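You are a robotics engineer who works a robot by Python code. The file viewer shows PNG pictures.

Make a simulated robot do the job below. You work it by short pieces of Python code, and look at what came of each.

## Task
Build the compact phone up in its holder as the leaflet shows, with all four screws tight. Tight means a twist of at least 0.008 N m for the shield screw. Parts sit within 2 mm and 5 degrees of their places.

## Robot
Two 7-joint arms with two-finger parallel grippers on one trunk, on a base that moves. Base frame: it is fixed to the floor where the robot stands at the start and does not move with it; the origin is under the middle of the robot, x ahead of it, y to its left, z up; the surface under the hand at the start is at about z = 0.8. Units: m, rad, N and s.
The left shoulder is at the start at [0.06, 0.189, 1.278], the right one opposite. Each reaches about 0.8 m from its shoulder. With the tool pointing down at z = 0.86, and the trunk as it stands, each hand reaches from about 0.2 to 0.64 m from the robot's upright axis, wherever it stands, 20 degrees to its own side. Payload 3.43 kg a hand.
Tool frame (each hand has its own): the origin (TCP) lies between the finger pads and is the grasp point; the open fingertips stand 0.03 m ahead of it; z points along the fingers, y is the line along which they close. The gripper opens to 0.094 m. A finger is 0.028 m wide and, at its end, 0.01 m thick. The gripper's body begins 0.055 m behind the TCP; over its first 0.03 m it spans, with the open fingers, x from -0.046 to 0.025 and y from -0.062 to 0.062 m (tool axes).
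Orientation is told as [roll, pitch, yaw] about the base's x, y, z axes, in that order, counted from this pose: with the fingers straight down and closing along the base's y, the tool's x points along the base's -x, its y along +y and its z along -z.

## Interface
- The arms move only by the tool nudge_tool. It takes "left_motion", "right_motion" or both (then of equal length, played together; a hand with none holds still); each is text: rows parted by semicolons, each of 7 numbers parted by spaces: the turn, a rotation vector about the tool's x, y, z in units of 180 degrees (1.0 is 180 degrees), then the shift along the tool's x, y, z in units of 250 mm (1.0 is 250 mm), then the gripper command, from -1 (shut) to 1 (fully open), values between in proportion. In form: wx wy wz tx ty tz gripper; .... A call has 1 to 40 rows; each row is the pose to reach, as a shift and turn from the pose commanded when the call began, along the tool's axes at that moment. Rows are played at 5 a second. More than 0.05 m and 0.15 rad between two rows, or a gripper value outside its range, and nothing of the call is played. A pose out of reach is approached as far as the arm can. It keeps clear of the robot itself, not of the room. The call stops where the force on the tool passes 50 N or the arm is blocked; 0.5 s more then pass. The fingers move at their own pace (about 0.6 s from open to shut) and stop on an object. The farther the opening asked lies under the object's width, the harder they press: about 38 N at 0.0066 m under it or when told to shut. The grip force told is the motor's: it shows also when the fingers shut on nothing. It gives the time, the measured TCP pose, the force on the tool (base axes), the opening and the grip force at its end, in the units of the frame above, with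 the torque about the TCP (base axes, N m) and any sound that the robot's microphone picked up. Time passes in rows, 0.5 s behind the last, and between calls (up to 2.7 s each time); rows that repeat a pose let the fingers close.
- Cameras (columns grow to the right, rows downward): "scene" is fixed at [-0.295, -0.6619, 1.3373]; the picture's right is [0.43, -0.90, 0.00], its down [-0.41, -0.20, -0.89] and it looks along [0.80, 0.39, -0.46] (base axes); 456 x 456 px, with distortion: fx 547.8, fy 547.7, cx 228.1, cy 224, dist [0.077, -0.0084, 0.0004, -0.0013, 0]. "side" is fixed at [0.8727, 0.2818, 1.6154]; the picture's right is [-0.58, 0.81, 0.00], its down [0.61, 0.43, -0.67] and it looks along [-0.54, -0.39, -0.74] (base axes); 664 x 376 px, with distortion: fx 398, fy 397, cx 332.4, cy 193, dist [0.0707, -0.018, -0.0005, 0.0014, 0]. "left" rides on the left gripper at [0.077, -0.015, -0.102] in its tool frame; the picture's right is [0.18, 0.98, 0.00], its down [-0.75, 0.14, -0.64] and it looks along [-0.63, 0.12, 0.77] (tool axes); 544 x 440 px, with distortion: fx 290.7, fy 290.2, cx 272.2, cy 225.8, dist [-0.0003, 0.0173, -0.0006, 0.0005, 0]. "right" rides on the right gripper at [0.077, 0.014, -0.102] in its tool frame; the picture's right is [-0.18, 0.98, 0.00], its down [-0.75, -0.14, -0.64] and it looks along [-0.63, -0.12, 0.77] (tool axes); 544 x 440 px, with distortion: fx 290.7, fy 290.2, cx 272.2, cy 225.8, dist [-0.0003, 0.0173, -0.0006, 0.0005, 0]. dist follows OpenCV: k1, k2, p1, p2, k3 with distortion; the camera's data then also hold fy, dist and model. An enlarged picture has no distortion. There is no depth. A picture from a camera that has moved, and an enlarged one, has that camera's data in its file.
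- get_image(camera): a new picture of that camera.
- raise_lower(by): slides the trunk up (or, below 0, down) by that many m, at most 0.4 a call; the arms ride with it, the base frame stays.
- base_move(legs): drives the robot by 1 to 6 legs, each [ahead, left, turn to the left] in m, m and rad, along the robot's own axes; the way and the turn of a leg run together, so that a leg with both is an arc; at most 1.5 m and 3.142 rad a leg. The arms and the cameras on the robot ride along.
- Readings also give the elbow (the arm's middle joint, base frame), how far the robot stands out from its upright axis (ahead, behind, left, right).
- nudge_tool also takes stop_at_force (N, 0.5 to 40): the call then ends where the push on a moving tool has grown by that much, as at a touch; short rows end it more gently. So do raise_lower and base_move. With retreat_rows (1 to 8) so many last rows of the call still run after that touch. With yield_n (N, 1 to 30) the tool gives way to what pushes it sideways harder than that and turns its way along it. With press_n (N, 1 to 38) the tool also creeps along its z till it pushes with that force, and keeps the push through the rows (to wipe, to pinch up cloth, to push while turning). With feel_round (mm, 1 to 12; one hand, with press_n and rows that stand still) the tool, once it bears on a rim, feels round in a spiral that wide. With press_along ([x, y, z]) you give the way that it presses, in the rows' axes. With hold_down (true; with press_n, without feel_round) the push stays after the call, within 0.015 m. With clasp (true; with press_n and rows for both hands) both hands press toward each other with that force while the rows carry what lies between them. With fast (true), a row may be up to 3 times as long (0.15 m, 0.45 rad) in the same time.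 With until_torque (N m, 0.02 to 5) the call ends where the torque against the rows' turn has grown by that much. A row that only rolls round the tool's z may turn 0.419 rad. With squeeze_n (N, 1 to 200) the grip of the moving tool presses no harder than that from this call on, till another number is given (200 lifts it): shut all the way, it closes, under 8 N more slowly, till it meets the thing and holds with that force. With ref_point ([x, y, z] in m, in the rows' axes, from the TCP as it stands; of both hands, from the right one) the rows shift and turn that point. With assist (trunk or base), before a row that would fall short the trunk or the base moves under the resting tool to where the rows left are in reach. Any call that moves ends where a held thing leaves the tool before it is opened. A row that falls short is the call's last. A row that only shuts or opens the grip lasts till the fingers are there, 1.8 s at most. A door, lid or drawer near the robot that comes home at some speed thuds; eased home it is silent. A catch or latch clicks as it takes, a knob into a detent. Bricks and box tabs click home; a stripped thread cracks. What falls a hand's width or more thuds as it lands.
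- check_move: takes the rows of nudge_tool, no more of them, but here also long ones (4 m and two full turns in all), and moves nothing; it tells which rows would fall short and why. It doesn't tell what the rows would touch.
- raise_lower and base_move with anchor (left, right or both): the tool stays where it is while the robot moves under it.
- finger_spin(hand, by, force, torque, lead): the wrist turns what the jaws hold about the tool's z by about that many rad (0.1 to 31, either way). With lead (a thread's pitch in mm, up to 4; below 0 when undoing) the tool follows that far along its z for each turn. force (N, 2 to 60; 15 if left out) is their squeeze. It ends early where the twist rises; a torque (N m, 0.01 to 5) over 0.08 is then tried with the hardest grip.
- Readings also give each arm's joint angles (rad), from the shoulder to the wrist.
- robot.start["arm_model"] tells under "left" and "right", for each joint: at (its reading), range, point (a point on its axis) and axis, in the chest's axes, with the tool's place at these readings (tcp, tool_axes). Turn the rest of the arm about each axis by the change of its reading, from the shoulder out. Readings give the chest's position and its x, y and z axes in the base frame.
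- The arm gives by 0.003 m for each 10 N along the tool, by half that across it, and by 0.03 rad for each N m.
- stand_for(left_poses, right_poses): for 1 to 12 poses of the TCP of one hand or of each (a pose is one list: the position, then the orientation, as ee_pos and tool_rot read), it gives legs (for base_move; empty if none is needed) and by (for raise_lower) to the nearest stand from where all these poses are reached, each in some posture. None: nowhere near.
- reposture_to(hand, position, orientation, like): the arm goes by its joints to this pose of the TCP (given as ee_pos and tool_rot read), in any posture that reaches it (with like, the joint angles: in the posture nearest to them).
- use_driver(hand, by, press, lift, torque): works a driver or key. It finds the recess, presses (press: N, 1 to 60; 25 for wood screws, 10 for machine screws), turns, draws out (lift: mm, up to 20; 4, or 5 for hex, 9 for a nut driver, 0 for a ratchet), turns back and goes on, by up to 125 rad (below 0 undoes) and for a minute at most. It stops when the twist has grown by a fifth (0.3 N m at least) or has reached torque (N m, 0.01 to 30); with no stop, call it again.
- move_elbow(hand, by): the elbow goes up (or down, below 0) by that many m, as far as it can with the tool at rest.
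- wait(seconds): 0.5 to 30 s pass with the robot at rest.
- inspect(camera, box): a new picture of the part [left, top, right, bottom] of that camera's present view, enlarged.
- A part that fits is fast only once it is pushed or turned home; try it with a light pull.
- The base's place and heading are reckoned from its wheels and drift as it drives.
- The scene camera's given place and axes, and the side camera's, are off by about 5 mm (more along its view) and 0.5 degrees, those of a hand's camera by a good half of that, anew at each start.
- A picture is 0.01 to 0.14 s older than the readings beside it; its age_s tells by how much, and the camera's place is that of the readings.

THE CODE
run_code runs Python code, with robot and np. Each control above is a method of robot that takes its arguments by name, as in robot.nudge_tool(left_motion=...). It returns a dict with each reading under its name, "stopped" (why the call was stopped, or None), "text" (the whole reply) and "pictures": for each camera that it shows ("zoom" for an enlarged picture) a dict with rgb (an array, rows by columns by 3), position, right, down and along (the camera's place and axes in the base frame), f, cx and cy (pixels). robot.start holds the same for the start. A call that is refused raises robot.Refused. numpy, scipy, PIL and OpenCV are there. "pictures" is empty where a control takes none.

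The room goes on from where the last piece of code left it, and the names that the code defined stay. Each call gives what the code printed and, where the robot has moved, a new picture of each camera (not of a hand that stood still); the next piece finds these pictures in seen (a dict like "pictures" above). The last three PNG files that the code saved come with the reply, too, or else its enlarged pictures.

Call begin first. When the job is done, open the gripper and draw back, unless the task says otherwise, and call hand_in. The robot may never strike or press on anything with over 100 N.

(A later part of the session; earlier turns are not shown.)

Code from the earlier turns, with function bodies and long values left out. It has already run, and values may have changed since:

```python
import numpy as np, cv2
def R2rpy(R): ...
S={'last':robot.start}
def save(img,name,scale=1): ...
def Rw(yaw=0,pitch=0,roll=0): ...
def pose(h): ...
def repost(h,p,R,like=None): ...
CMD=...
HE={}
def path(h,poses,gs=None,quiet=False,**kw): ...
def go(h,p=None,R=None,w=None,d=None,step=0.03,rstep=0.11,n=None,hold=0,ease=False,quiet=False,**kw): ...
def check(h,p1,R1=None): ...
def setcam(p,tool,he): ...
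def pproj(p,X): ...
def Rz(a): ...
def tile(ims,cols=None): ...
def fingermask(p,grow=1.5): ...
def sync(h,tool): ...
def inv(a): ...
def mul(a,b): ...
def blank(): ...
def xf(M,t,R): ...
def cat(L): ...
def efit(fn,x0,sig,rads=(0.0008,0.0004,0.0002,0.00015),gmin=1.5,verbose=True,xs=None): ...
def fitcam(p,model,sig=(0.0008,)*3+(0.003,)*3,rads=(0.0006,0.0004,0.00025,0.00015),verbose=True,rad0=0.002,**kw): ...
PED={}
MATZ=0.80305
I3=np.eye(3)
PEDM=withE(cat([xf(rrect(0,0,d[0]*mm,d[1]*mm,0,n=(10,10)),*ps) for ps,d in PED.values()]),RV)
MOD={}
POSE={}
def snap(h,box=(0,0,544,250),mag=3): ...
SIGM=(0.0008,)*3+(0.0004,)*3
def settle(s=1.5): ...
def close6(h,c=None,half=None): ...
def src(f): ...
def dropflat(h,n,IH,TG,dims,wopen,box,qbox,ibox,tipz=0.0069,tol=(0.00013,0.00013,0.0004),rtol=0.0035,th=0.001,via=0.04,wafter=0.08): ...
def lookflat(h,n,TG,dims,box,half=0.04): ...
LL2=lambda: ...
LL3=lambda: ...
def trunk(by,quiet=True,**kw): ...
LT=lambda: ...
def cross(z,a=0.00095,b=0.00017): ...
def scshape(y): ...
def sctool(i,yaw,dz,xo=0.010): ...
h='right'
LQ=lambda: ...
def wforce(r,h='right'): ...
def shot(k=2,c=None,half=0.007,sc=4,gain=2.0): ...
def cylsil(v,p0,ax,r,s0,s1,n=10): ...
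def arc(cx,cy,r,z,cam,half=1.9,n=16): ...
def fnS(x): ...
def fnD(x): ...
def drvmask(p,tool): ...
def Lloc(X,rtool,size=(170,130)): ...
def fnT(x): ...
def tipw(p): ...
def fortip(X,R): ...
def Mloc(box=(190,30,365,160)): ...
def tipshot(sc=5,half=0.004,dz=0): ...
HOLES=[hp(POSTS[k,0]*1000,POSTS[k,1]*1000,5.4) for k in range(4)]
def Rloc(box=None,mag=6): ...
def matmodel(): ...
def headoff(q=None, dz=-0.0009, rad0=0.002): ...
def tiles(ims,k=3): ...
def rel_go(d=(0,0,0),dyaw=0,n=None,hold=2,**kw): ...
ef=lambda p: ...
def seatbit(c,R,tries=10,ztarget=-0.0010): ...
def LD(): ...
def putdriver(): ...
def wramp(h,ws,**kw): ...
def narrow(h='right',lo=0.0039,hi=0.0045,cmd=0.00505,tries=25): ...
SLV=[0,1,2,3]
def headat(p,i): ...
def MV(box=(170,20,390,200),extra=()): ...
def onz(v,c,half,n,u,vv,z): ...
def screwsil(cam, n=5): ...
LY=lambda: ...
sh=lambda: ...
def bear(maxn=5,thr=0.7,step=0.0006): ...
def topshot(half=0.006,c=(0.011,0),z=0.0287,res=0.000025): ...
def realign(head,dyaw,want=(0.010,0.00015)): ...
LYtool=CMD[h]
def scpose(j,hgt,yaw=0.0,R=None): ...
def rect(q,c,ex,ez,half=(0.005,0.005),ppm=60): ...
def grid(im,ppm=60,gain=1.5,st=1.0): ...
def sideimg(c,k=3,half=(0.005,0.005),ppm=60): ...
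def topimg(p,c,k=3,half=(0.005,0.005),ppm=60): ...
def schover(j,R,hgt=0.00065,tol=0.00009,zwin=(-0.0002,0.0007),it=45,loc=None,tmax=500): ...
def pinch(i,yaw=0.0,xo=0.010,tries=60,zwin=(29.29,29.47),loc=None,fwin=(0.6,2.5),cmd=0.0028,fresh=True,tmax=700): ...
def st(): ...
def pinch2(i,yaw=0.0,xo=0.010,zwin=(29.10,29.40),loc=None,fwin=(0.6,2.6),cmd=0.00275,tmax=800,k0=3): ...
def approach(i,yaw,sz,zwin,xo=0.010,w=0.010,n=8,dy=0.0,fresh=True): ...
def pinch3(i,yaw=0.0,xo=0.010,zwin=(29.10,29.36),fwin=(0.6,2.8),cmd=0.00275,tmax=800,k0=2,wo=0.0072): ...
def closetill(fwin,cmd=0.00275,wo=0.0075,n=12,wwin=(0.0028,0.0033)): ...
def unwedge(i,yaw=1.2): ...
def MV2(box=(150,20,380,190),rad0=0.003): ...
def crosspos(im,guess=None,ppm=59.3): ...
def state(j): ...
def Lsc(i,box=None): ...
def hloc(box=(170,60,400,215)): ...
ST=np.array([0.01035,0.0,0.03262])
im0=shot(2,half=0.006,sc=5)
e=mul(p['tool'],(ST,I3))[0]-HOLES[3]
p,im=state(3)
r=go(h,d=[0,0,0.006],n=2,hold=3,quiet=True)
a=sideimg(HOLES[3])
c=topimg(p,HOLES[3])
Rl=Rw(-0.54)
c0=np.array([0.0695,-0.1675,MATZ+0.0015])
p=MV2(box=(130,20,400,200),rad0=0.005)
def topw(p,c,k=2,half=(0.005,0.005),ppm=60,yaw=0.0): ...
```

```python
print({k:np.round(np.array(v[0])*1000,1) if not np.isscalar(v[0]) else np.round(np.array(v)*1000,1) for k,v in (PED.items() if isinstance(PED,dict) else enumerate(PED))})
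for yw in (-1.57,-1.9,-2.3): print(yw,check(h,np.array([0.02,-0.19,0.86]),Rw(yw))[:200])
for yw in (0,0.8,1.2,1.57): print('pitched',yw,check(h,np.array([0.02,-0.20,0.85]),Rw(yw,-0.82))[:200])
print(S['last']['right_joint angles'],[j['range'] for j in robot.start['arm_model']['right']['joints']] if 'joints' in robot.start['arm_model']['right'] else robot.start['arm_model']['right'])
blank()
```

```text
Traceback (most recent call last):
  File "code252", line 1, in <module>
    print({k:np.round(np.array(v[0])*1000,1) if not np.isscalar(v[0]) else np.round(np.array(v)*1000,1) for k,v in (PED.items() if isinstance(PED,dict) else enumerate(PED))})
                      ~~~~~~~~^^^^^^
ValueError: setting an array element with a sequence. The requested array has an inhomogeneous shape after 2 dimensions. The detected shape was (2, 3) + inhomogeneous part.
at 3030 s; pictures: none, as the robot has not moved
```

```python
from scipy.cluster.hierarchy import fclusterdata
P=PEDM[0]; cl=fclusterdata(P[:,:2],0.008,'distance')
for k in np.unique(cl): print(np.round(P[cl==k].min(0)[:2]*1000,1),np.round(P[cl==k].max(0)[:2]*1000,1))
for yw in (-1.57,-1.9,-2.3): print(yw,check(h,np.array([0.02,-0.19,0.86]),Rw(yw))[:200])
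for yw in (0,0.8,1.2,1.57): print('pitched',yw,check(h,np.array([0.02,-0.20,0.85]),Rw(yw,-0.82))[:200])
print(S['last']['right_joint angles']); print(str(robot.start['arm_model']['right'])[:1200])
blank()
```

```text
[ -63. -155.] [ -55.7 -147.3]
[  55.3 -154.7] [  65.7 -147.9]
[  -4.5 -305.5] [   5.3 -297. ]
[  -5.6 -254. ] [   6.5 -248.5]
[  -4.2 -206.9] [   5.2 -195.5]
[  -7.6 -154. ] [   8.7 -148.5]
-1.57 every row is in reach
-1.9 every row is in reach
-2.3 every row is in reach
pitched 0 right hand would fall short: row 4, 5, 6, 7 (row 4: joint 3 at its end (1 is at the shoulder); short by 0.008 m and 0.105 rad; another posture of the arm reaches the last pose; with assist the robot l
pitched 0.8 every row is in reach
pitched 1.2 every row is in reach
pitched 1.57 every row is in reach
[0.0, 1.161, 0.543, 1.044, 0.003, 0.4, 0.548]
{'at': [1.21178, 0.33545, 0.61052, 1.71409, -0.00017, 0.48154, -1.21178], 'range': [[-2.25147, 2.25147], [-0.31416, 2.70526], [-0.45379, 1.65806], [0.03491, 2.56563], [-2.86234, 2.86234], [-2.00713, 0.95993], [-3.00197, 3.00197]], 'point': [[0.059, -0.188, -0.0994], [0.0589, -0.1879, 0.0006], [0.0771, -0.2367, 0.1505], [0.1294, -0.3763, 0.2154], [0.1543, -0.4426, 0.1548], [0.1844, -0.5225, -0.0081], [0.1844, -0.5225, -0.0781]], 'axis': [[0.0009, -0.0007, -1.0], [0.9363, 0.3513, 0.0006], [0.9363, 0.3513, 0.0006], [0.9363, 0.3513, 0.0006], [0.1634, -0.4341, -0.8859], [0.9362, 0.3514, 0.0005], [0.0008, -0.0007, -1.0]], 'slides': [False, False, False, False, False, False, False], 'tcp': [0.1846, -0.5226, -0.2131], 'tool_axes': [[-1.0, -0.0001, -0.0008], [-0.0001, 1.0, -0.0007], [0.0008, -0.0007, -1.0]]}
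at 3030 s; pictures: scene, side, z.png
```

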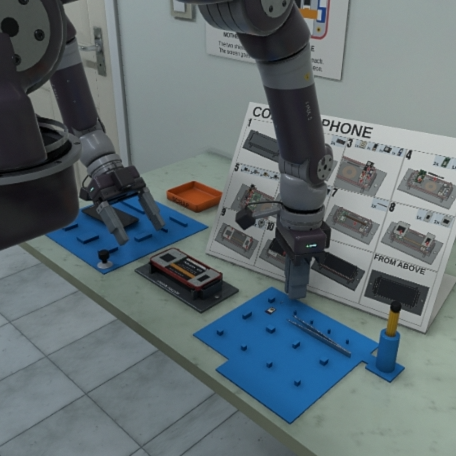

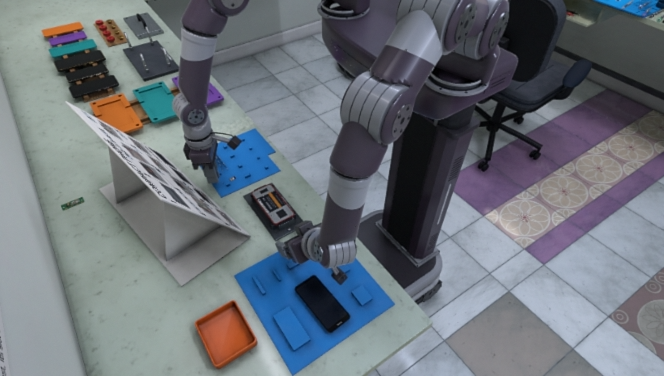

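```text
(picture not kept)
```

```python
c0=np.array([0.0701,-0.16655,MATZ+0.00155]); Rl=Rw(-0.453)
def appr(T,loc,okf,n=10,back=0.0012,R=None,k0=2.0):
    up=np.array([0,0,back])
    for k in range(n):
        r=path(h,[(T[0]+up,T[1])]*2+[(T[0]+up*0.4,T[1])]+[T]*5,quiet=True); F=wforce(r)
        p=loc(); e=p['tool'][0]-T[0]; et=T[1].T@e; print('  e',np.round(e*1000,2),np.round(F,1),'%.2f'%p['q_fit']); assert p['q_fit']>0.5
        if okf(e*1000,F): return p
        if F[2]>0.7: e[2]-=F[2]*0.0003
        CMD[h]=(CMD[h][0]+e/(k+k0),CMD[h][1])
    return None
ML=lambda:MV2(box=(150,20,380,190))
T=(c0-Rl@[0.010,0.00015,0.0288],Rl)
go(h,T[0]+[0,0,0.012],Rl,step=0.006,hold=1,quiet=True); go(h,T[0]+[0,0,0.005],Rl,step=0.004,hold=4,quiet=True); p=ML(); sync(h,(p['tool'][0],Rl)); print(S['last'][h+'_gripper_width'])
p=appr(T,ML,lambda e,F:abs(e[2])<0.42 and np.hypot(*e[:2])<0.6 and F[2]<0.8)
a=shot(1,half=0.006,sc=4)
r=wramp(h,[0.00275]*5); print(r[h+'_gripper_width'],r[h+'_gripper_force'],settle(0.5)[h+'_gripper_force'])
save(tile([a,shot(1,half=0.006,sc=4)]),'a.png')
```

```text
0.0082
  e [-0.67  0.05  0.13] [ 0.2 -0.1  0. ] 0.74
  e [-0.18 -0.01 -0.16] [-0.   0.1 -0.2] 0.72
0.003 1.3 1.7
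at 3038 s; pictures: scene, right, side, a.png
```

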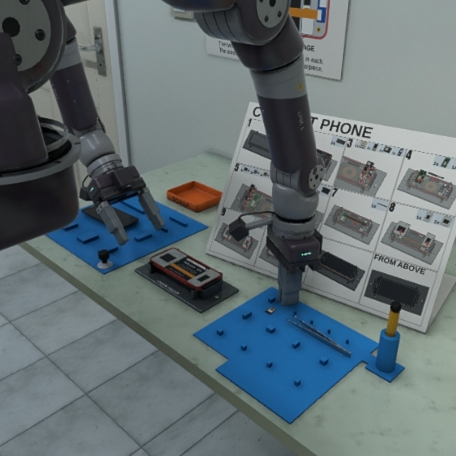

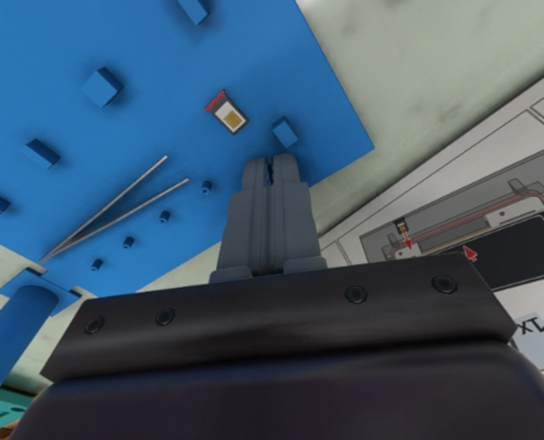

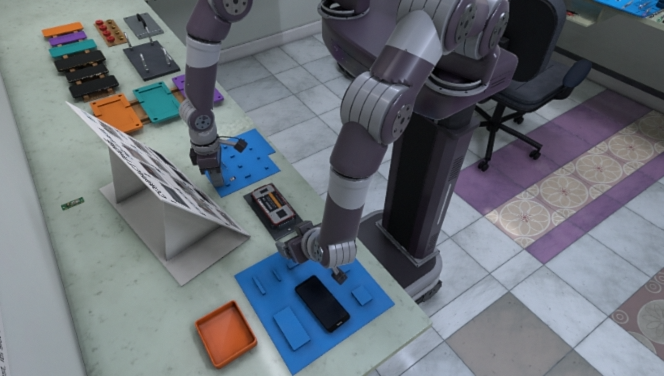

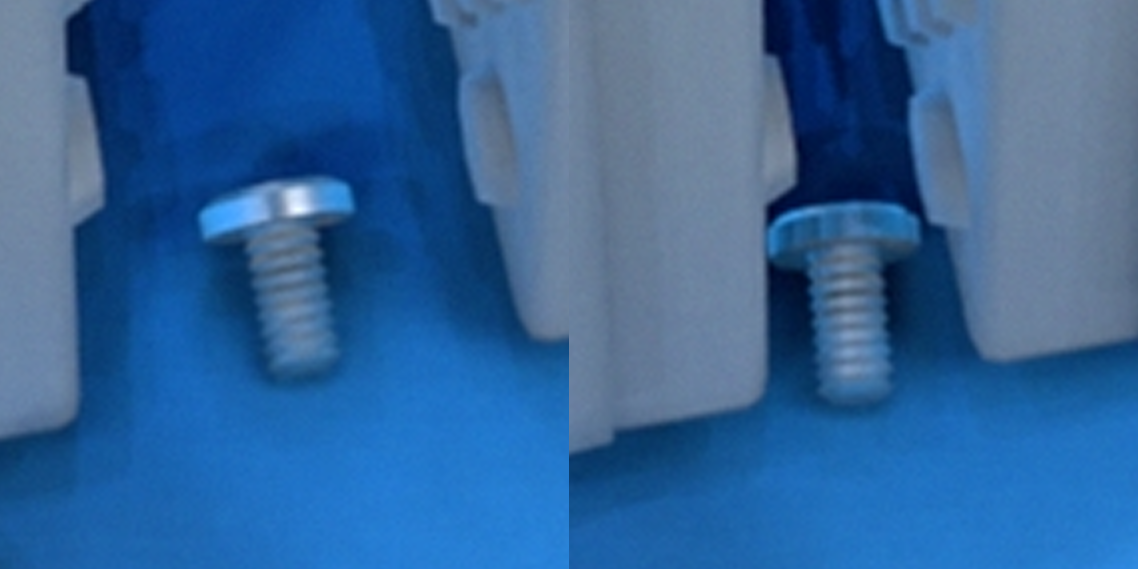

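```python
go(h,d=[0,0,0.025],step=0.008,ease=True,quiet=True)
Rl=Rw(-1.65); c1=np.array([-0.030,-0.176,MATZ+0.00155]); T=(c1-Rl@[0.0107,0.00015,0.0286],Rl)
go(h,T[0]+[0,0,0.028],Rl,step=0.01,rstep=0.06,ease=True,quiet=True)
go(h,T[0]+[0,0,0.006],Rl,step=0.005,ease=True,hold=4,quiet=True)
ML=lambda rad0=0.003:MV2(box=(130,20,420,200),rad0=rad0)
p=ML(0.005); print(p['q_fit'],efit.n,np.round((p['tool'][0]-CMD[h][0])*1000,2),S['last'][h+'_gripper_force']); assert p['q_fit']>0.5; sync(h,(p['tool'][0],Rl))
T2=(T[0]+[0,0,0.0006],Rl)
p=appr(T2,ML,lambda e,F:-0.7<e[2]<0.25)
a=shot(1,half=0.006,sc=4)
r=wramp(h,[0.0075]*4); b=shot(1,half=0.006,sc=4)
go(h,d=[0,0,0.012],step=0.004,hold=3,quiet=True); p=ML()
save(tile([a,b,grid(topw(p,c1,half=(0.0047,0.0047)),gain=1.7)]),'a.png')
```

```text
0.8787878787878788 99 [-0.12 -0.73 -0.49] 1.2
  e [0.02 0.17 0.01] [ 0.4 -0.3  0. ] 0.89
at 3051 s; pictures: scene, right, side, a.png
```

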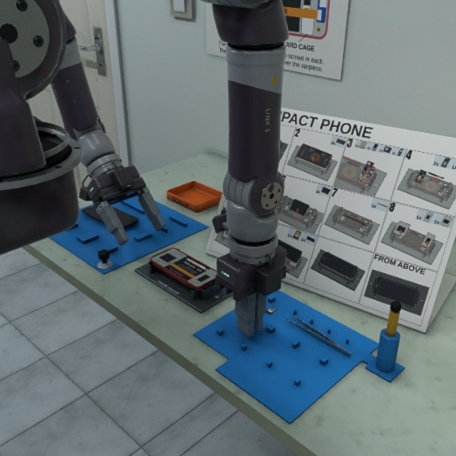

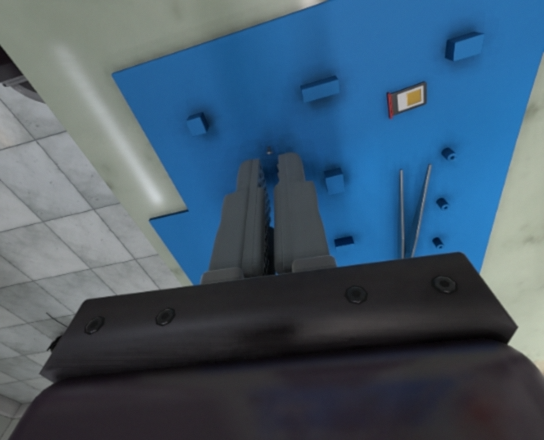

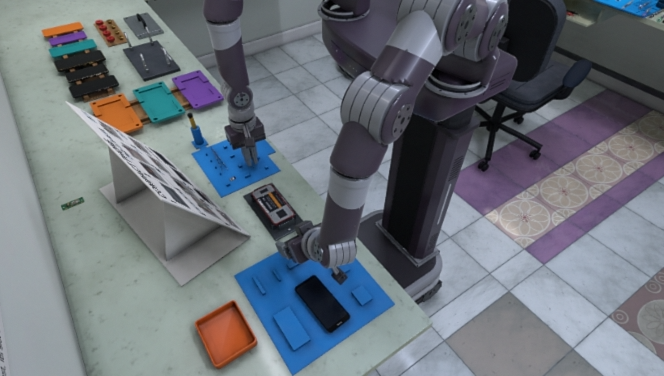

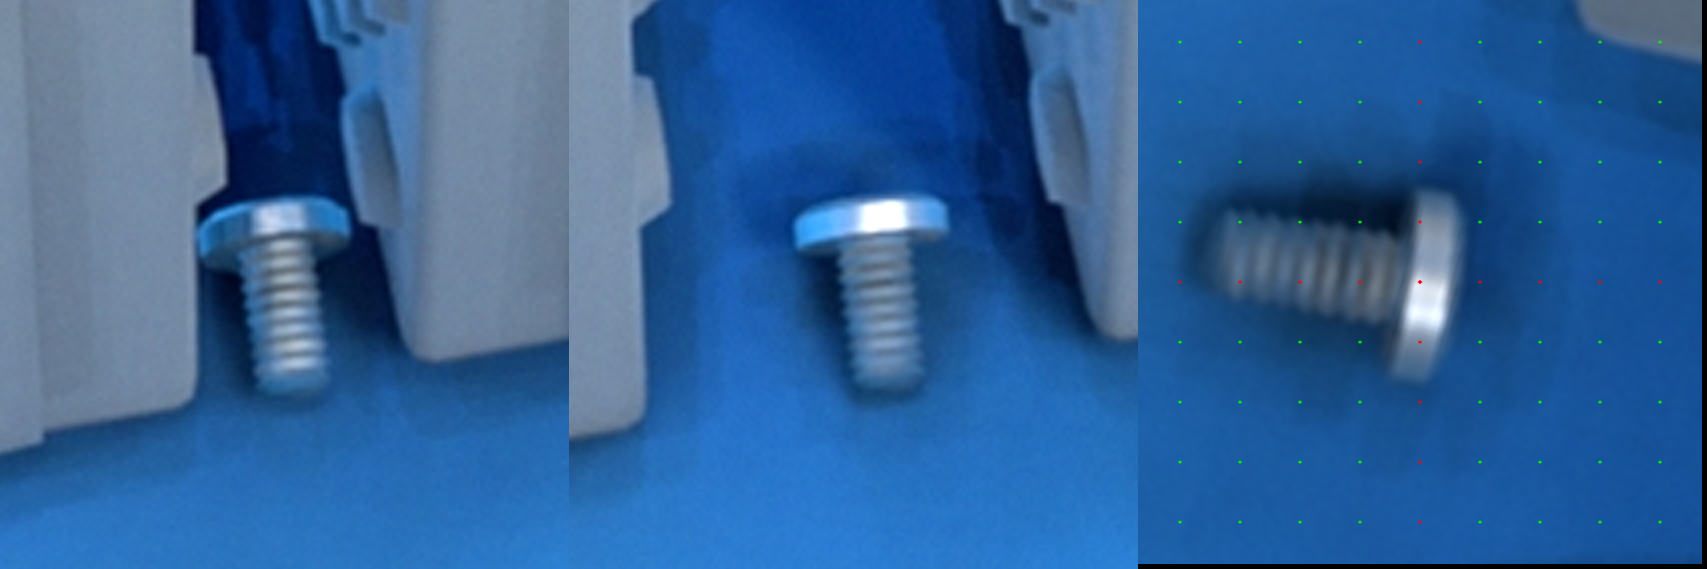

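```python
c1=np.array([-0.03007,-0.1761,MATZ+0.00155]); Rp=Rw(1.438,-0.82); HT=np.array([0.0128,0.00015,0.0289])
go(h,[-0.02,-0.19,0.89],Rw(-1.65),step=0.015,quiet=True)
go(h,[-0.02,-0.19,0.89],Rw(0.0),quiet=True); go(h,[-0.03,-0.19,0.89],Rw(1.438),quiet=True)
T=(c1-Rp@HT,Rp); print(T[0],check(h,T[0]+[0,0,0.035],Rp))
go(h,T[0]+[0,0,0.04],Rp,step=0.01,rstep=0.07,hold=1,quiet=True)
go(h,T[0]+[0,0,0.012],Rp,step=0.005,hold=4,quiet=True,stop_at_force=4)
p=snap('right',(100,60,440,220),4); p['mask']=fingermask(p,1.0)
m=cat([PEDM]+[xf(MOD['sl0'],*POSE['sl%d'%k]) for k in SLV]); p=fitcam(p,m,sig=SIGM,rad0=0.005); print(p['q_fit'])
o=np.clip(p['rgb']*1.4,0,255).astype(np.uint8).copy()
for u,v in pproj(p,np.r_[m[0],[c1]])[0]:
    if 0<u<o.shape[1] and 0<v<o.shape[0]: cv2.circle(o,(int(u),int(v)),1,(0,255,0),-1)
save(o[::-1,::-1],'a.png')
z=robot.inspect(camera='scene',box=[200,250,400,450])['pictures']['zoom']['rgb']; save(z,'b.png')
```

```text
[-0.0315 -0.1884  0.8337] every row is in reach
   cam inl 55/140 tool [ -31.15 -188.61  845.61] [-0.0063 -0.8225  1.4394] -cmd [ 0.4  -0.2  -0.06] [ 1.9 -4.6 -3.3]
0.39285714285714285
at 3064 s; pictures: scene, right, side, a.png, b.png
```

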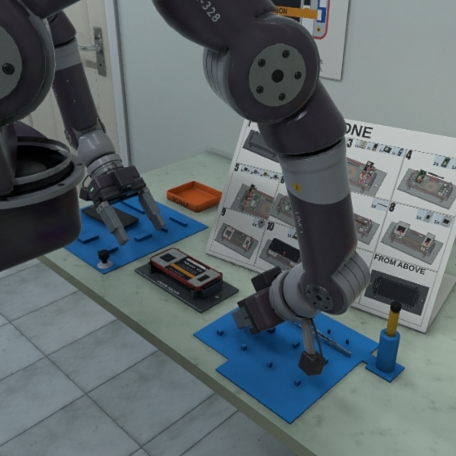

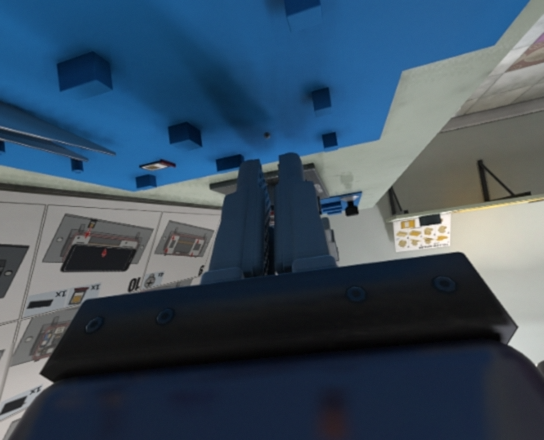

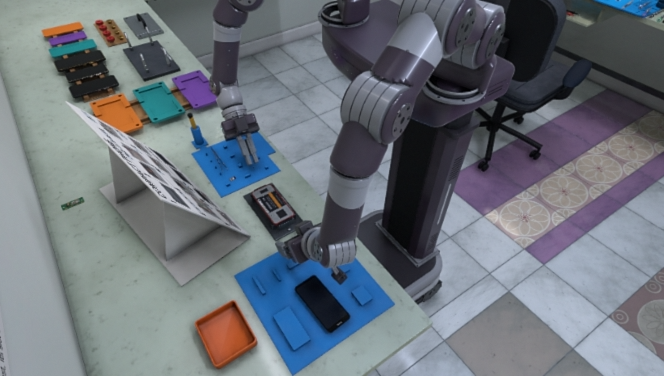

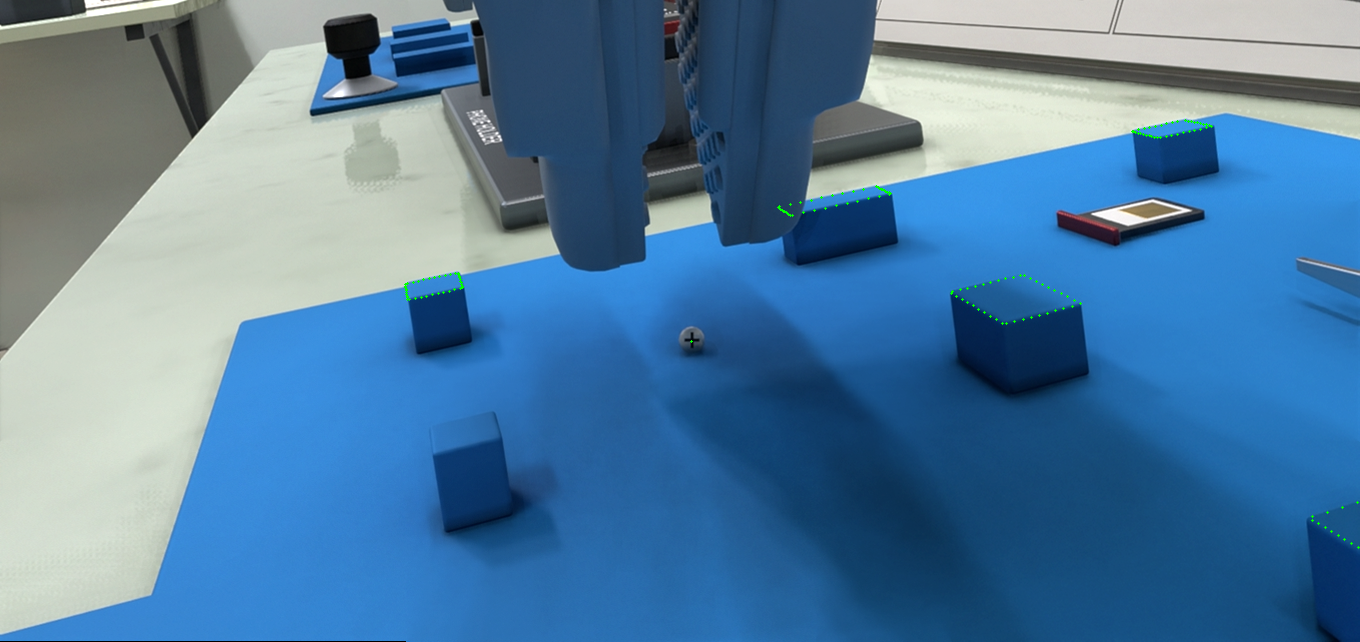

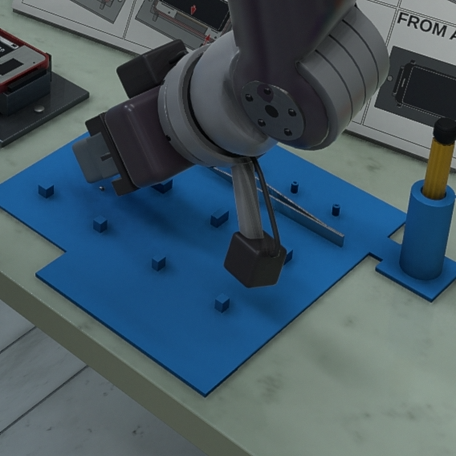

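```python
def ML(rad0=0.002):
    p=snap('right',(130,60,370,200),5); p['mask']=fingermask(p,1.0)
    p=fitcam(p,PEDM[:2],sig=SIGM,rad0=rad0,verbose=False); p['q_fit']+=0.2; return p
p=ML(); print(p['q_fit'],efit.inl,efit.n,np.round(efit.sd*1000,2),np.round(p['tool'][0]*1000,2)); sync(h,(p['tool'][0],Rp))
go(h,T[0]+[0,0,0.004],Rp,step=0.003,hold=4,quiet=True,stop_at_force=4)
p=ML(); print(p['q_fit'],efit.inl,efit.n,np.round((p['tool'][0]-CMD[h][0])*1000,2)); sync(h,(p['tool'][0],Rp))
p=appr(T,ML,lambda e,F:abs(e[2])<0.4 and np.hypot(*e[:2])<0.45 and F[2]<2)
print(np.round(mul(inv(p['tool']),(c1,I3))[0]*1000,2),S['last'][h+'_gripper_width'])
save(shot(2,half=0.006,sc=5,c=HT),'a.png')
```

```text
0.8999999999999999 91 130 [0.02 0.04 0.02 0.21 0.12 0.3 ] [ -31.41 -189.05  845.77]
0.9283950617283951 59 81 [ 0.44  0.53 -0.1 ]
  e [-0.26  0.21 -0.15] [-0.2 -0.8  1.6] 0.87
[12.86  0.02 28.65] 0.0082
at 3067 s; pictures: scene, right, side, a.png
```

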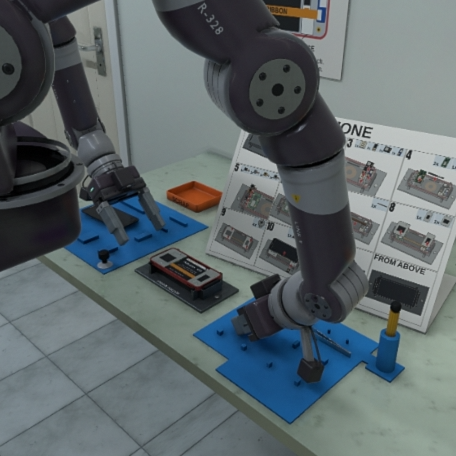

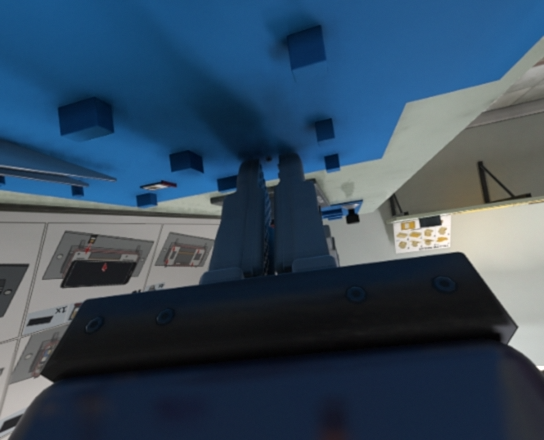

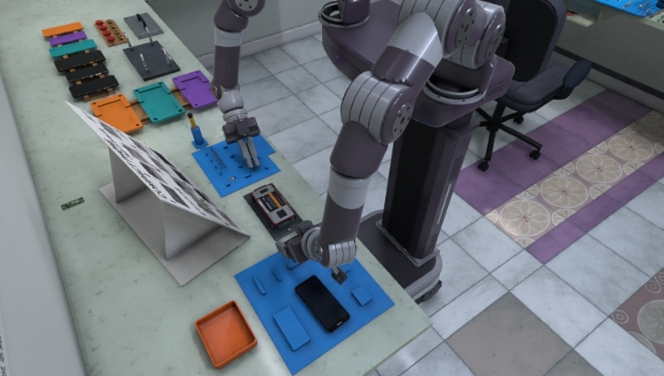

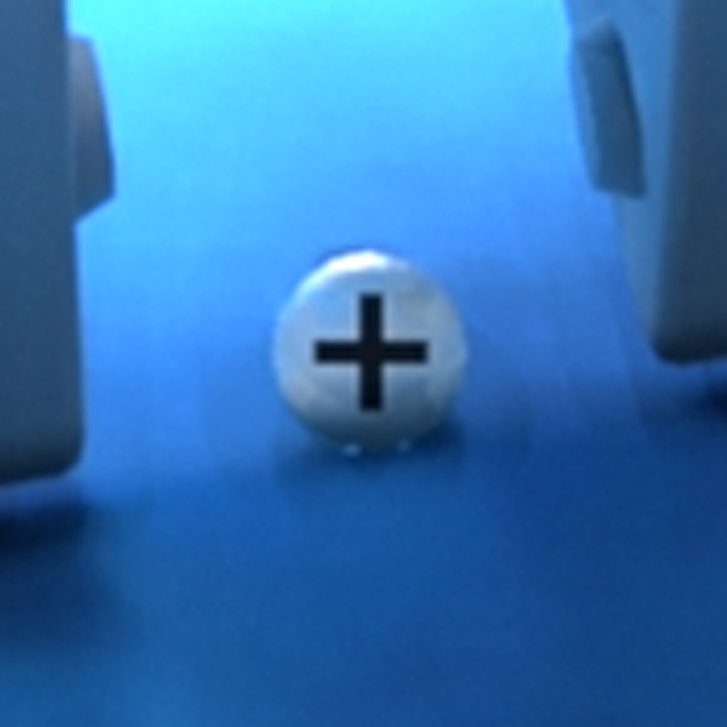

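```python
a=shot(1,half=0.006,sc=4,c=HT)
r=wramp(h,[0.00275]*5); print(r[h+'_gripper_width'],r[h+'_gripper_force'],settle(0.5)[h+'_gripper_force'],np.round(wforce(S['last']),1))
save(tile([a,shot(2,half=0.006,sc=4,c=HT)]),'a.png')
```

```text
0.0031 0.1 0.0 [-0.  -0.8  3.6]
at 3072 s; pictures: scene, right, side, a.png
```

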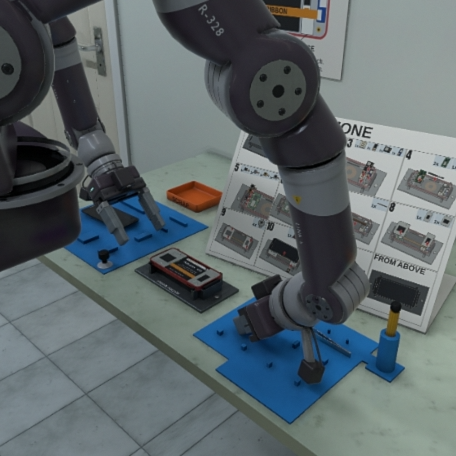

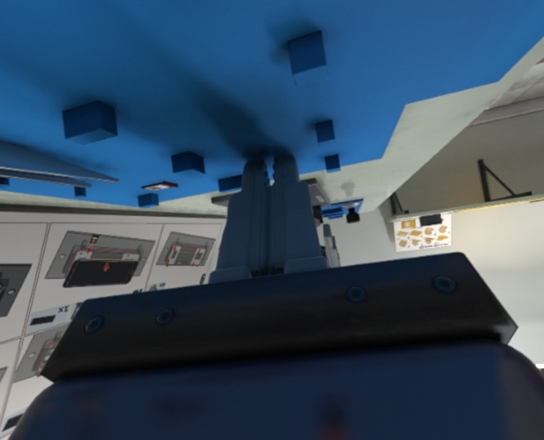

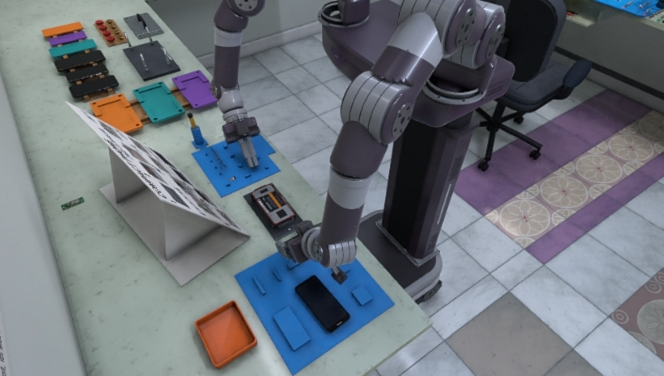

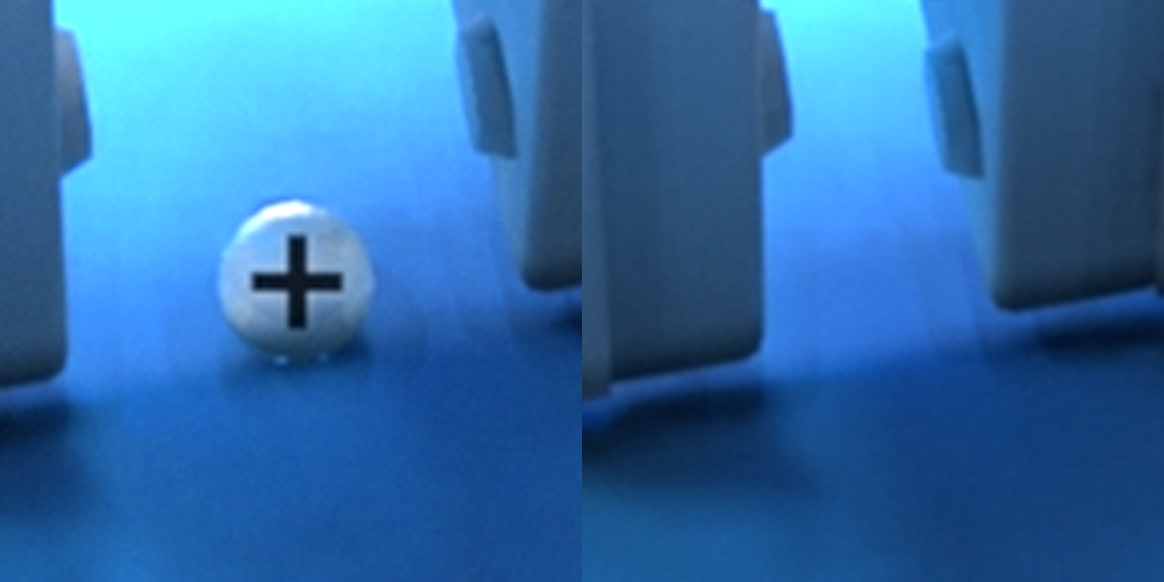

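```python
print([l for l in r['text'].split('\n') if 'heard' in l],[l for l in S['last']['text'].split('\n') if 'heard' in l])
p=snap('right',(0,0,544,220),3); save(np.clip(p['rgb']*1.8,0,255).astype(np.uint8)[::-1,::-1],'a.png')
go(h,d=[0,0,0.03],step=0.006,hold=2,quiet=True)
p=snap('right',(0,0,544,240),3); save(np.clip(p['rgb']*1.6,0,255).astype(np.uint8)[::-1,::-1],'b.png')
```

```text
[] []
at 3077 s; pictures: scene, right, side, a.png, b.png
```

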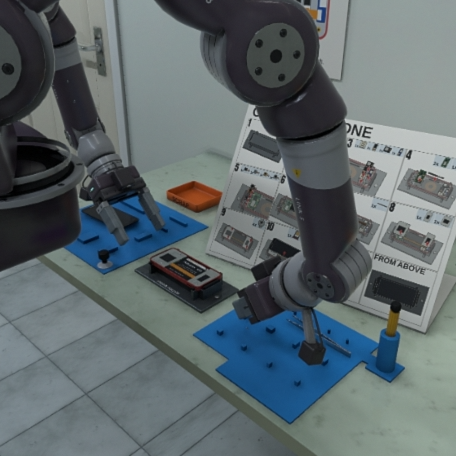

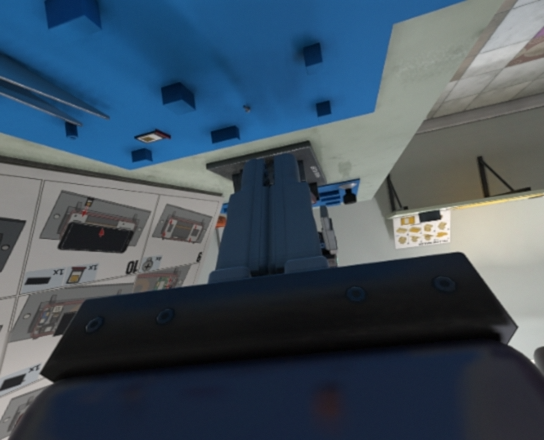

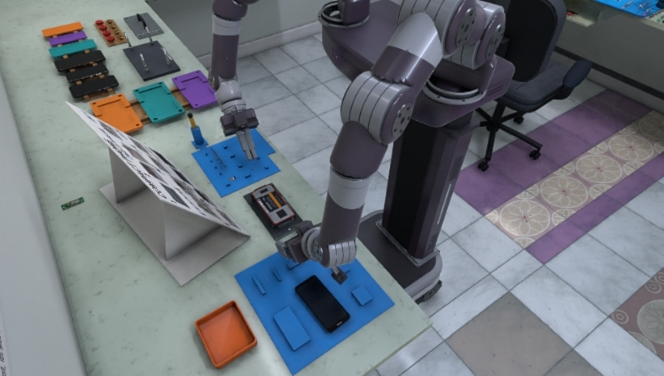

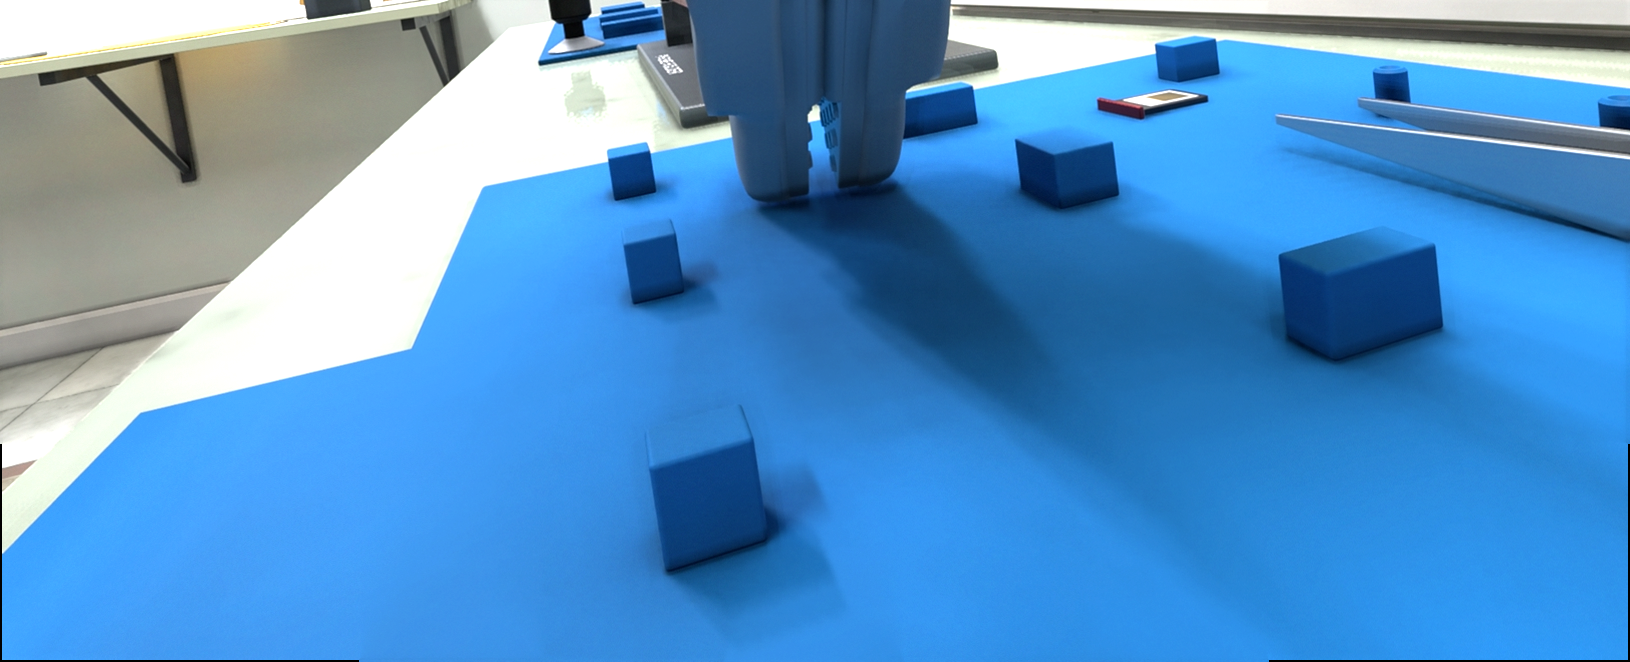

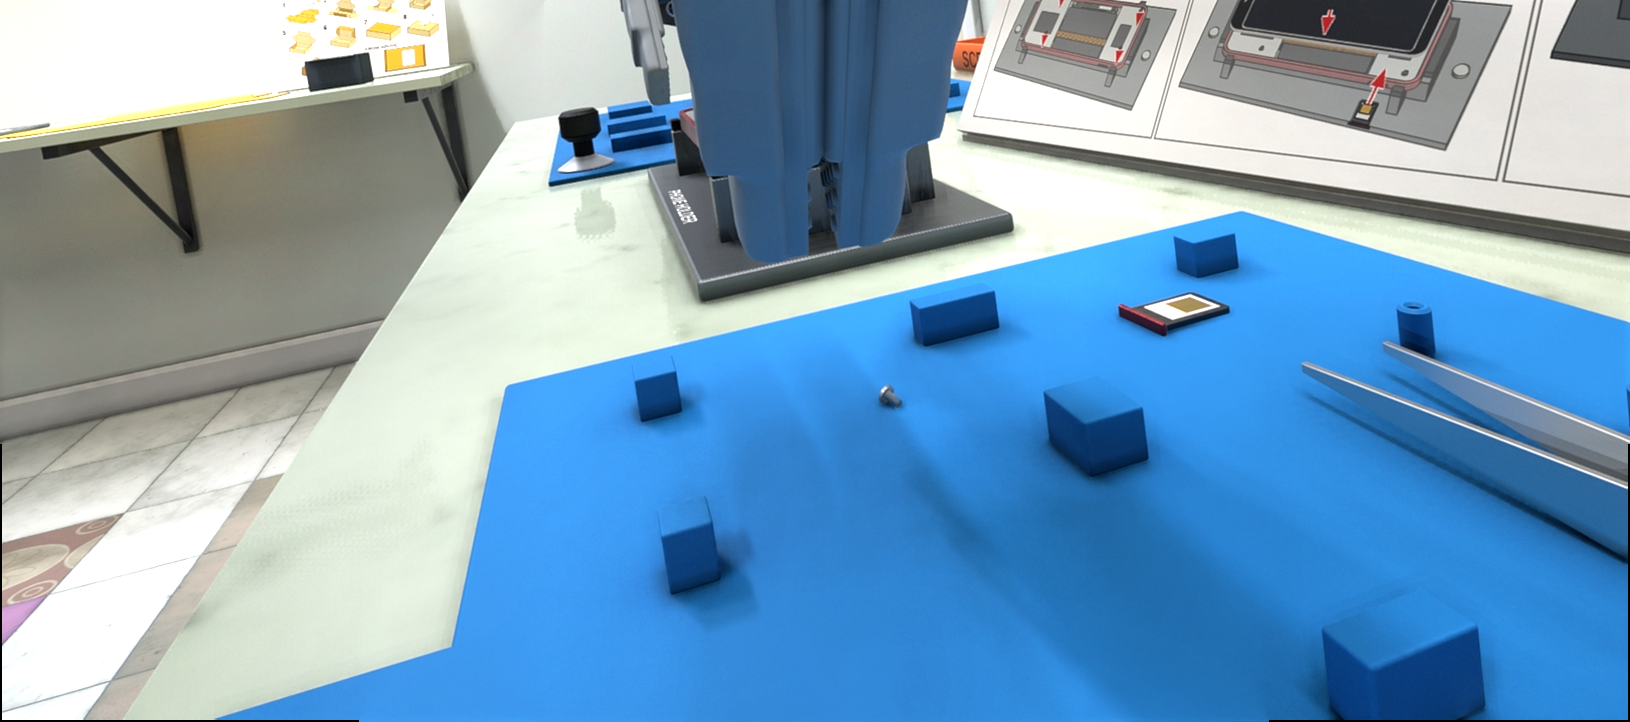

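```python
print(S['last']['right_joint angles'])
p=ML(); X=onz(p,*pproj(p,np.array([c1]))[0][0],MATZ) if False else None
go(h,[-0.03,-0.19,0.90],Rp,step=0.01,quiet=True,w=0.008)
go(h,[-0.02,-0.19,0.89],Rw(1.438),quiet=True); go(h,[-0.02,-0.19,0.89],Rw(0),quiet=True); go(h,[-0.015,-0.20,0.862],Rw(-1.1),hold=4,quiet=True)
ML=lambda rad0=0.003:MV2(box=(130,20,420,200),rad0=rad0)
p=ML(0.005); print(p['q_fit'],np.round((p['tool'][0]-CMD[h][0])*1000,2)); sync(h,(p['tool'][0],Rw(-1.1)))
cg=np.array([-0.018,-0.170,MATZ+0.00155])
save(grid(topw(p,cg,half=(0.012,0.012),ppm=35),ppm=35,gain=1.7),'a.png')
print(S['last']['right_joint angles'],S['last']['chest position'])
for yw in (-1.57,-1.9,-2.2,-2.5,-2.8):
    for pt in (1.0,1.3):
        R=Rw(yw,pt); t=HOLES[2]+[0,0,0.004]-R@[-0.0145,0,0.029]; print(yw,pt,np.round(t*1000),check(h,t,R)[:330])
```

```text
[0.494, 0.817, 1.353, 0.705, 1.021, 0.944, -2.833]
0.8058252427184466 [-0.51  0.22 -0.4 ]
[0.063, 0.864, 0.682, 1.538, 0.084, 0.052, 0.956] [0.0343, -0.0963, 1.2631]
-1.57 1.0 [ 17. -78. 863.] right hand would fall short: row 8 (row 8: joint 6 at its end (1 is at the shoulder); short by 0.008 m and 0.07 rad; another posture of the arm reaches the last pose; with assist the robot looks for a place from which the rows are in reach)
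-1.57 1.3 [ 17. -85. 857.] right hand would fall short: row 8, 9, 10 (row 8: joint 6 at its end (1 is at the shoulder); short by 0.012 m and 0.122 rad; another posture of the arm reaches the last pose; with assist the robot looks for a place from which the rows are in reach)
-1.9 1.0 [ 11. -77. 863.] every row is in reach
-1.9 1.3 [  9. -84. 857.] right hand would fall short: row 8, 9, 10 (row 8: joint 6 at its end (1 is at the shoulder); short by 0.01 m and 0.122 rad; another posture of the arm reaches the last pose; with assist the robot looks for a place from which the rows are in reach)
-2.2 1.0 [  7. -75. 863.] every row is in reach
-2.2 1.3 [  2. -81. 857.] right hand would fall short: row 9, 10, 11 (row 9: joint 3, 6 at its end (1 is at the shoulder); short by 0.01 m and 0.14 rad; another posture of the arm reaches the last pose; with assist the robot looks for a place from which the rows are in reach)
-2.5 1.0 [  3. -71. 863.] right hand would fall short: row 12 (row 12: joint 3, 6 at its end (1 is at the shoulder); short by 0.008 m and 0.105 rad; another posture of the arm reaches the last pose; with assist the robot looks for a place from which the rows are in reach)
-2.5 1.3 [ -3. -76. 857.] right hand would fall short: row 10, 11, 12, 13 (row 10: joint 3, 6 at its end (1 is at the shoulder); short by 0.004 m and 0.07 rad; another posture of the arm reaches the last pose; with assist the robot looks for a place from which the rows are in reach)
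-2.8 1.0 [  1. -67. 863.] right hand would fall short: row 12, 13 (row 12: joint 3, 6 at its end (1 is at the shoulder); short by 0.007 m and 0.105 rad; the last pose is in reach with the trunk moved by -0.4 m; with assist the robot looks for a place from which the rows are in reach)
-2.8 1.3 [ -6. -69. 857.] right hand would fall short: row 10, 11, 12, 13, 14 (row 10: joint 3, 6 at its end (1 is at the shoulder); short by 0.006 m and 0.087 rad; the last pose is in reach with the trunk moved by -0.6 m; with assist the robot looks for a place from which the rows are in reach)
at 3086 s; pictures: scene, right, side, a.png
```

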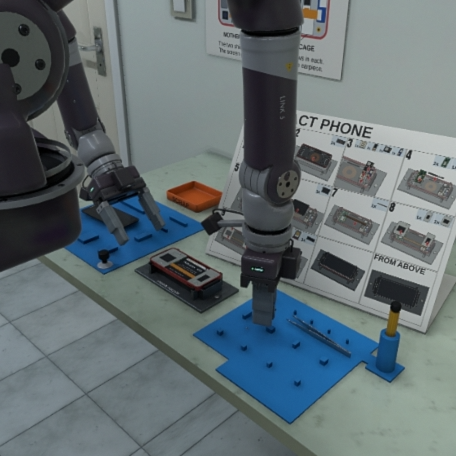

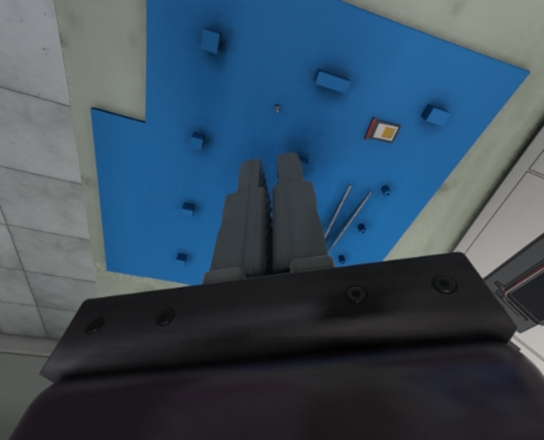

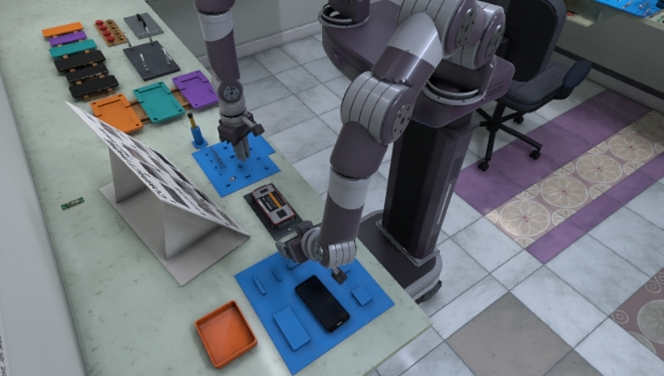

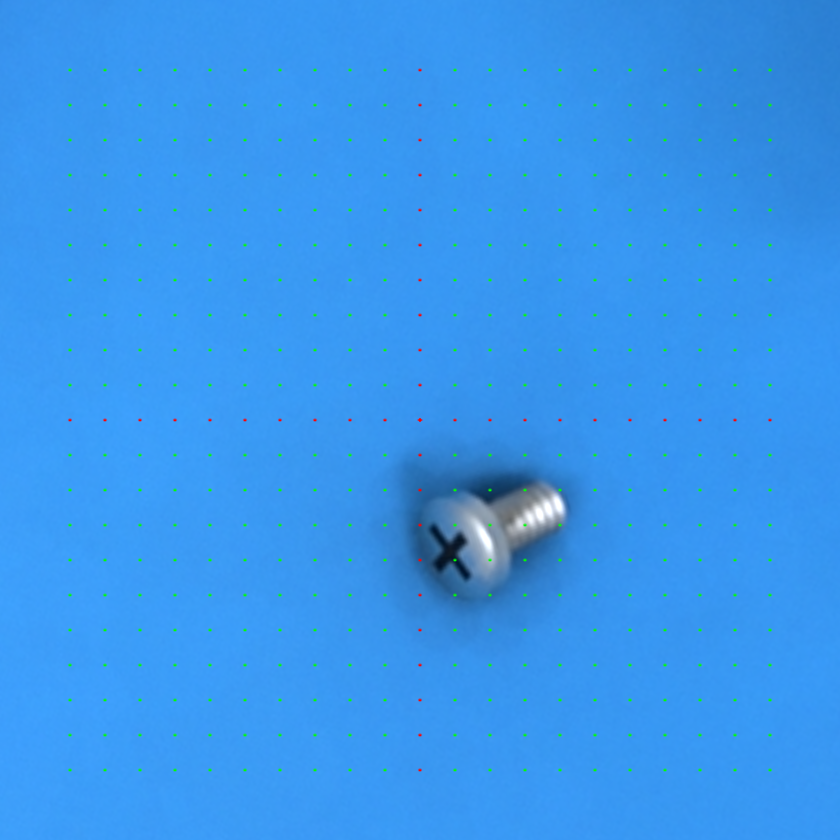

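```python
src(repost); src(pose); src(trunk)
print([k for k in S['last'].keys()])
print(S['last']['chest position'],[S['last'][k] for k in S['last'] if 'chest' in k])
blank()
```

```text
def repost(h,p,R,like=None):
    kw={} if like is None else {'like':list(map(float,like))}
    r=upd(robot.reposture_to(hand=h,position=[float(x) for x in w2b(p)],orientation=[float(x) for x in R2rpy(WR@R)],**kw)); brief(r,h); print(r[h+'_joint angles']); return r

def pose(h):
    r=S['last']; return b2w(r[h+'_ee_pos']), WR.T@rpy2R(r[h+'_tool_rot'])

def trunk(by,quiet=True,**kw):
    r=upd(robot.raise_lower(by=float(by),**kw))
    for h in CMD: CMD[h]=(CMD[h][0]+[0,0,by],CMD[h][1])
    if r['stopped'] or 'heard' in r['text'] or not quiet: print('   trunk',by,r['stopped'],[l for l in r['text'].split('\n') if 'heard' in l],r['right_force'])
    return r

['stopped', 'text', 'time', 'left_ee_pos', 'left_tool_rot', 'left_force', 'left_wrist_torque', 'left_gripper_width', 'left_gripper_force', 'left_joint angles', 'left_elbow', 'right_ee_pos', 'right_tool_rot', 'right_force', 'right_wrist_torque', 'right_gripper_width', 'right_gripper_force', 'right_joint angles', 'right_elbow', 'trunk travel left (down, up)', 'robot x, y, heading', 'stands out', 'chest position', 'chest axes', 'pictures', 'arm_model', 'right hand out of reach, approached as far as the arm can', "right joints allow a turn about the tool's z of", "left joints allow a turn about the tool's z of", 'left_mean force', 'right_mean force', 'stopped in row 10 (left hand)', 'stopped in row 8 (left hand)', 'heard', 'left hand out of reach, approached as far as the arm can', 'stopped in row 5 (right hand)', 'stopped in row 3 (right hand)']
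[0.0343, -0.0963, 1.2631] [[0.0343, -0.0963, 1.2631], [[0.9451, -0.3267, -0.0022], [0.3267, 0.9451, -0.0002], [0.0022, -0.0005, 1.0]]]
at 3086 s; pictures: z.png
```

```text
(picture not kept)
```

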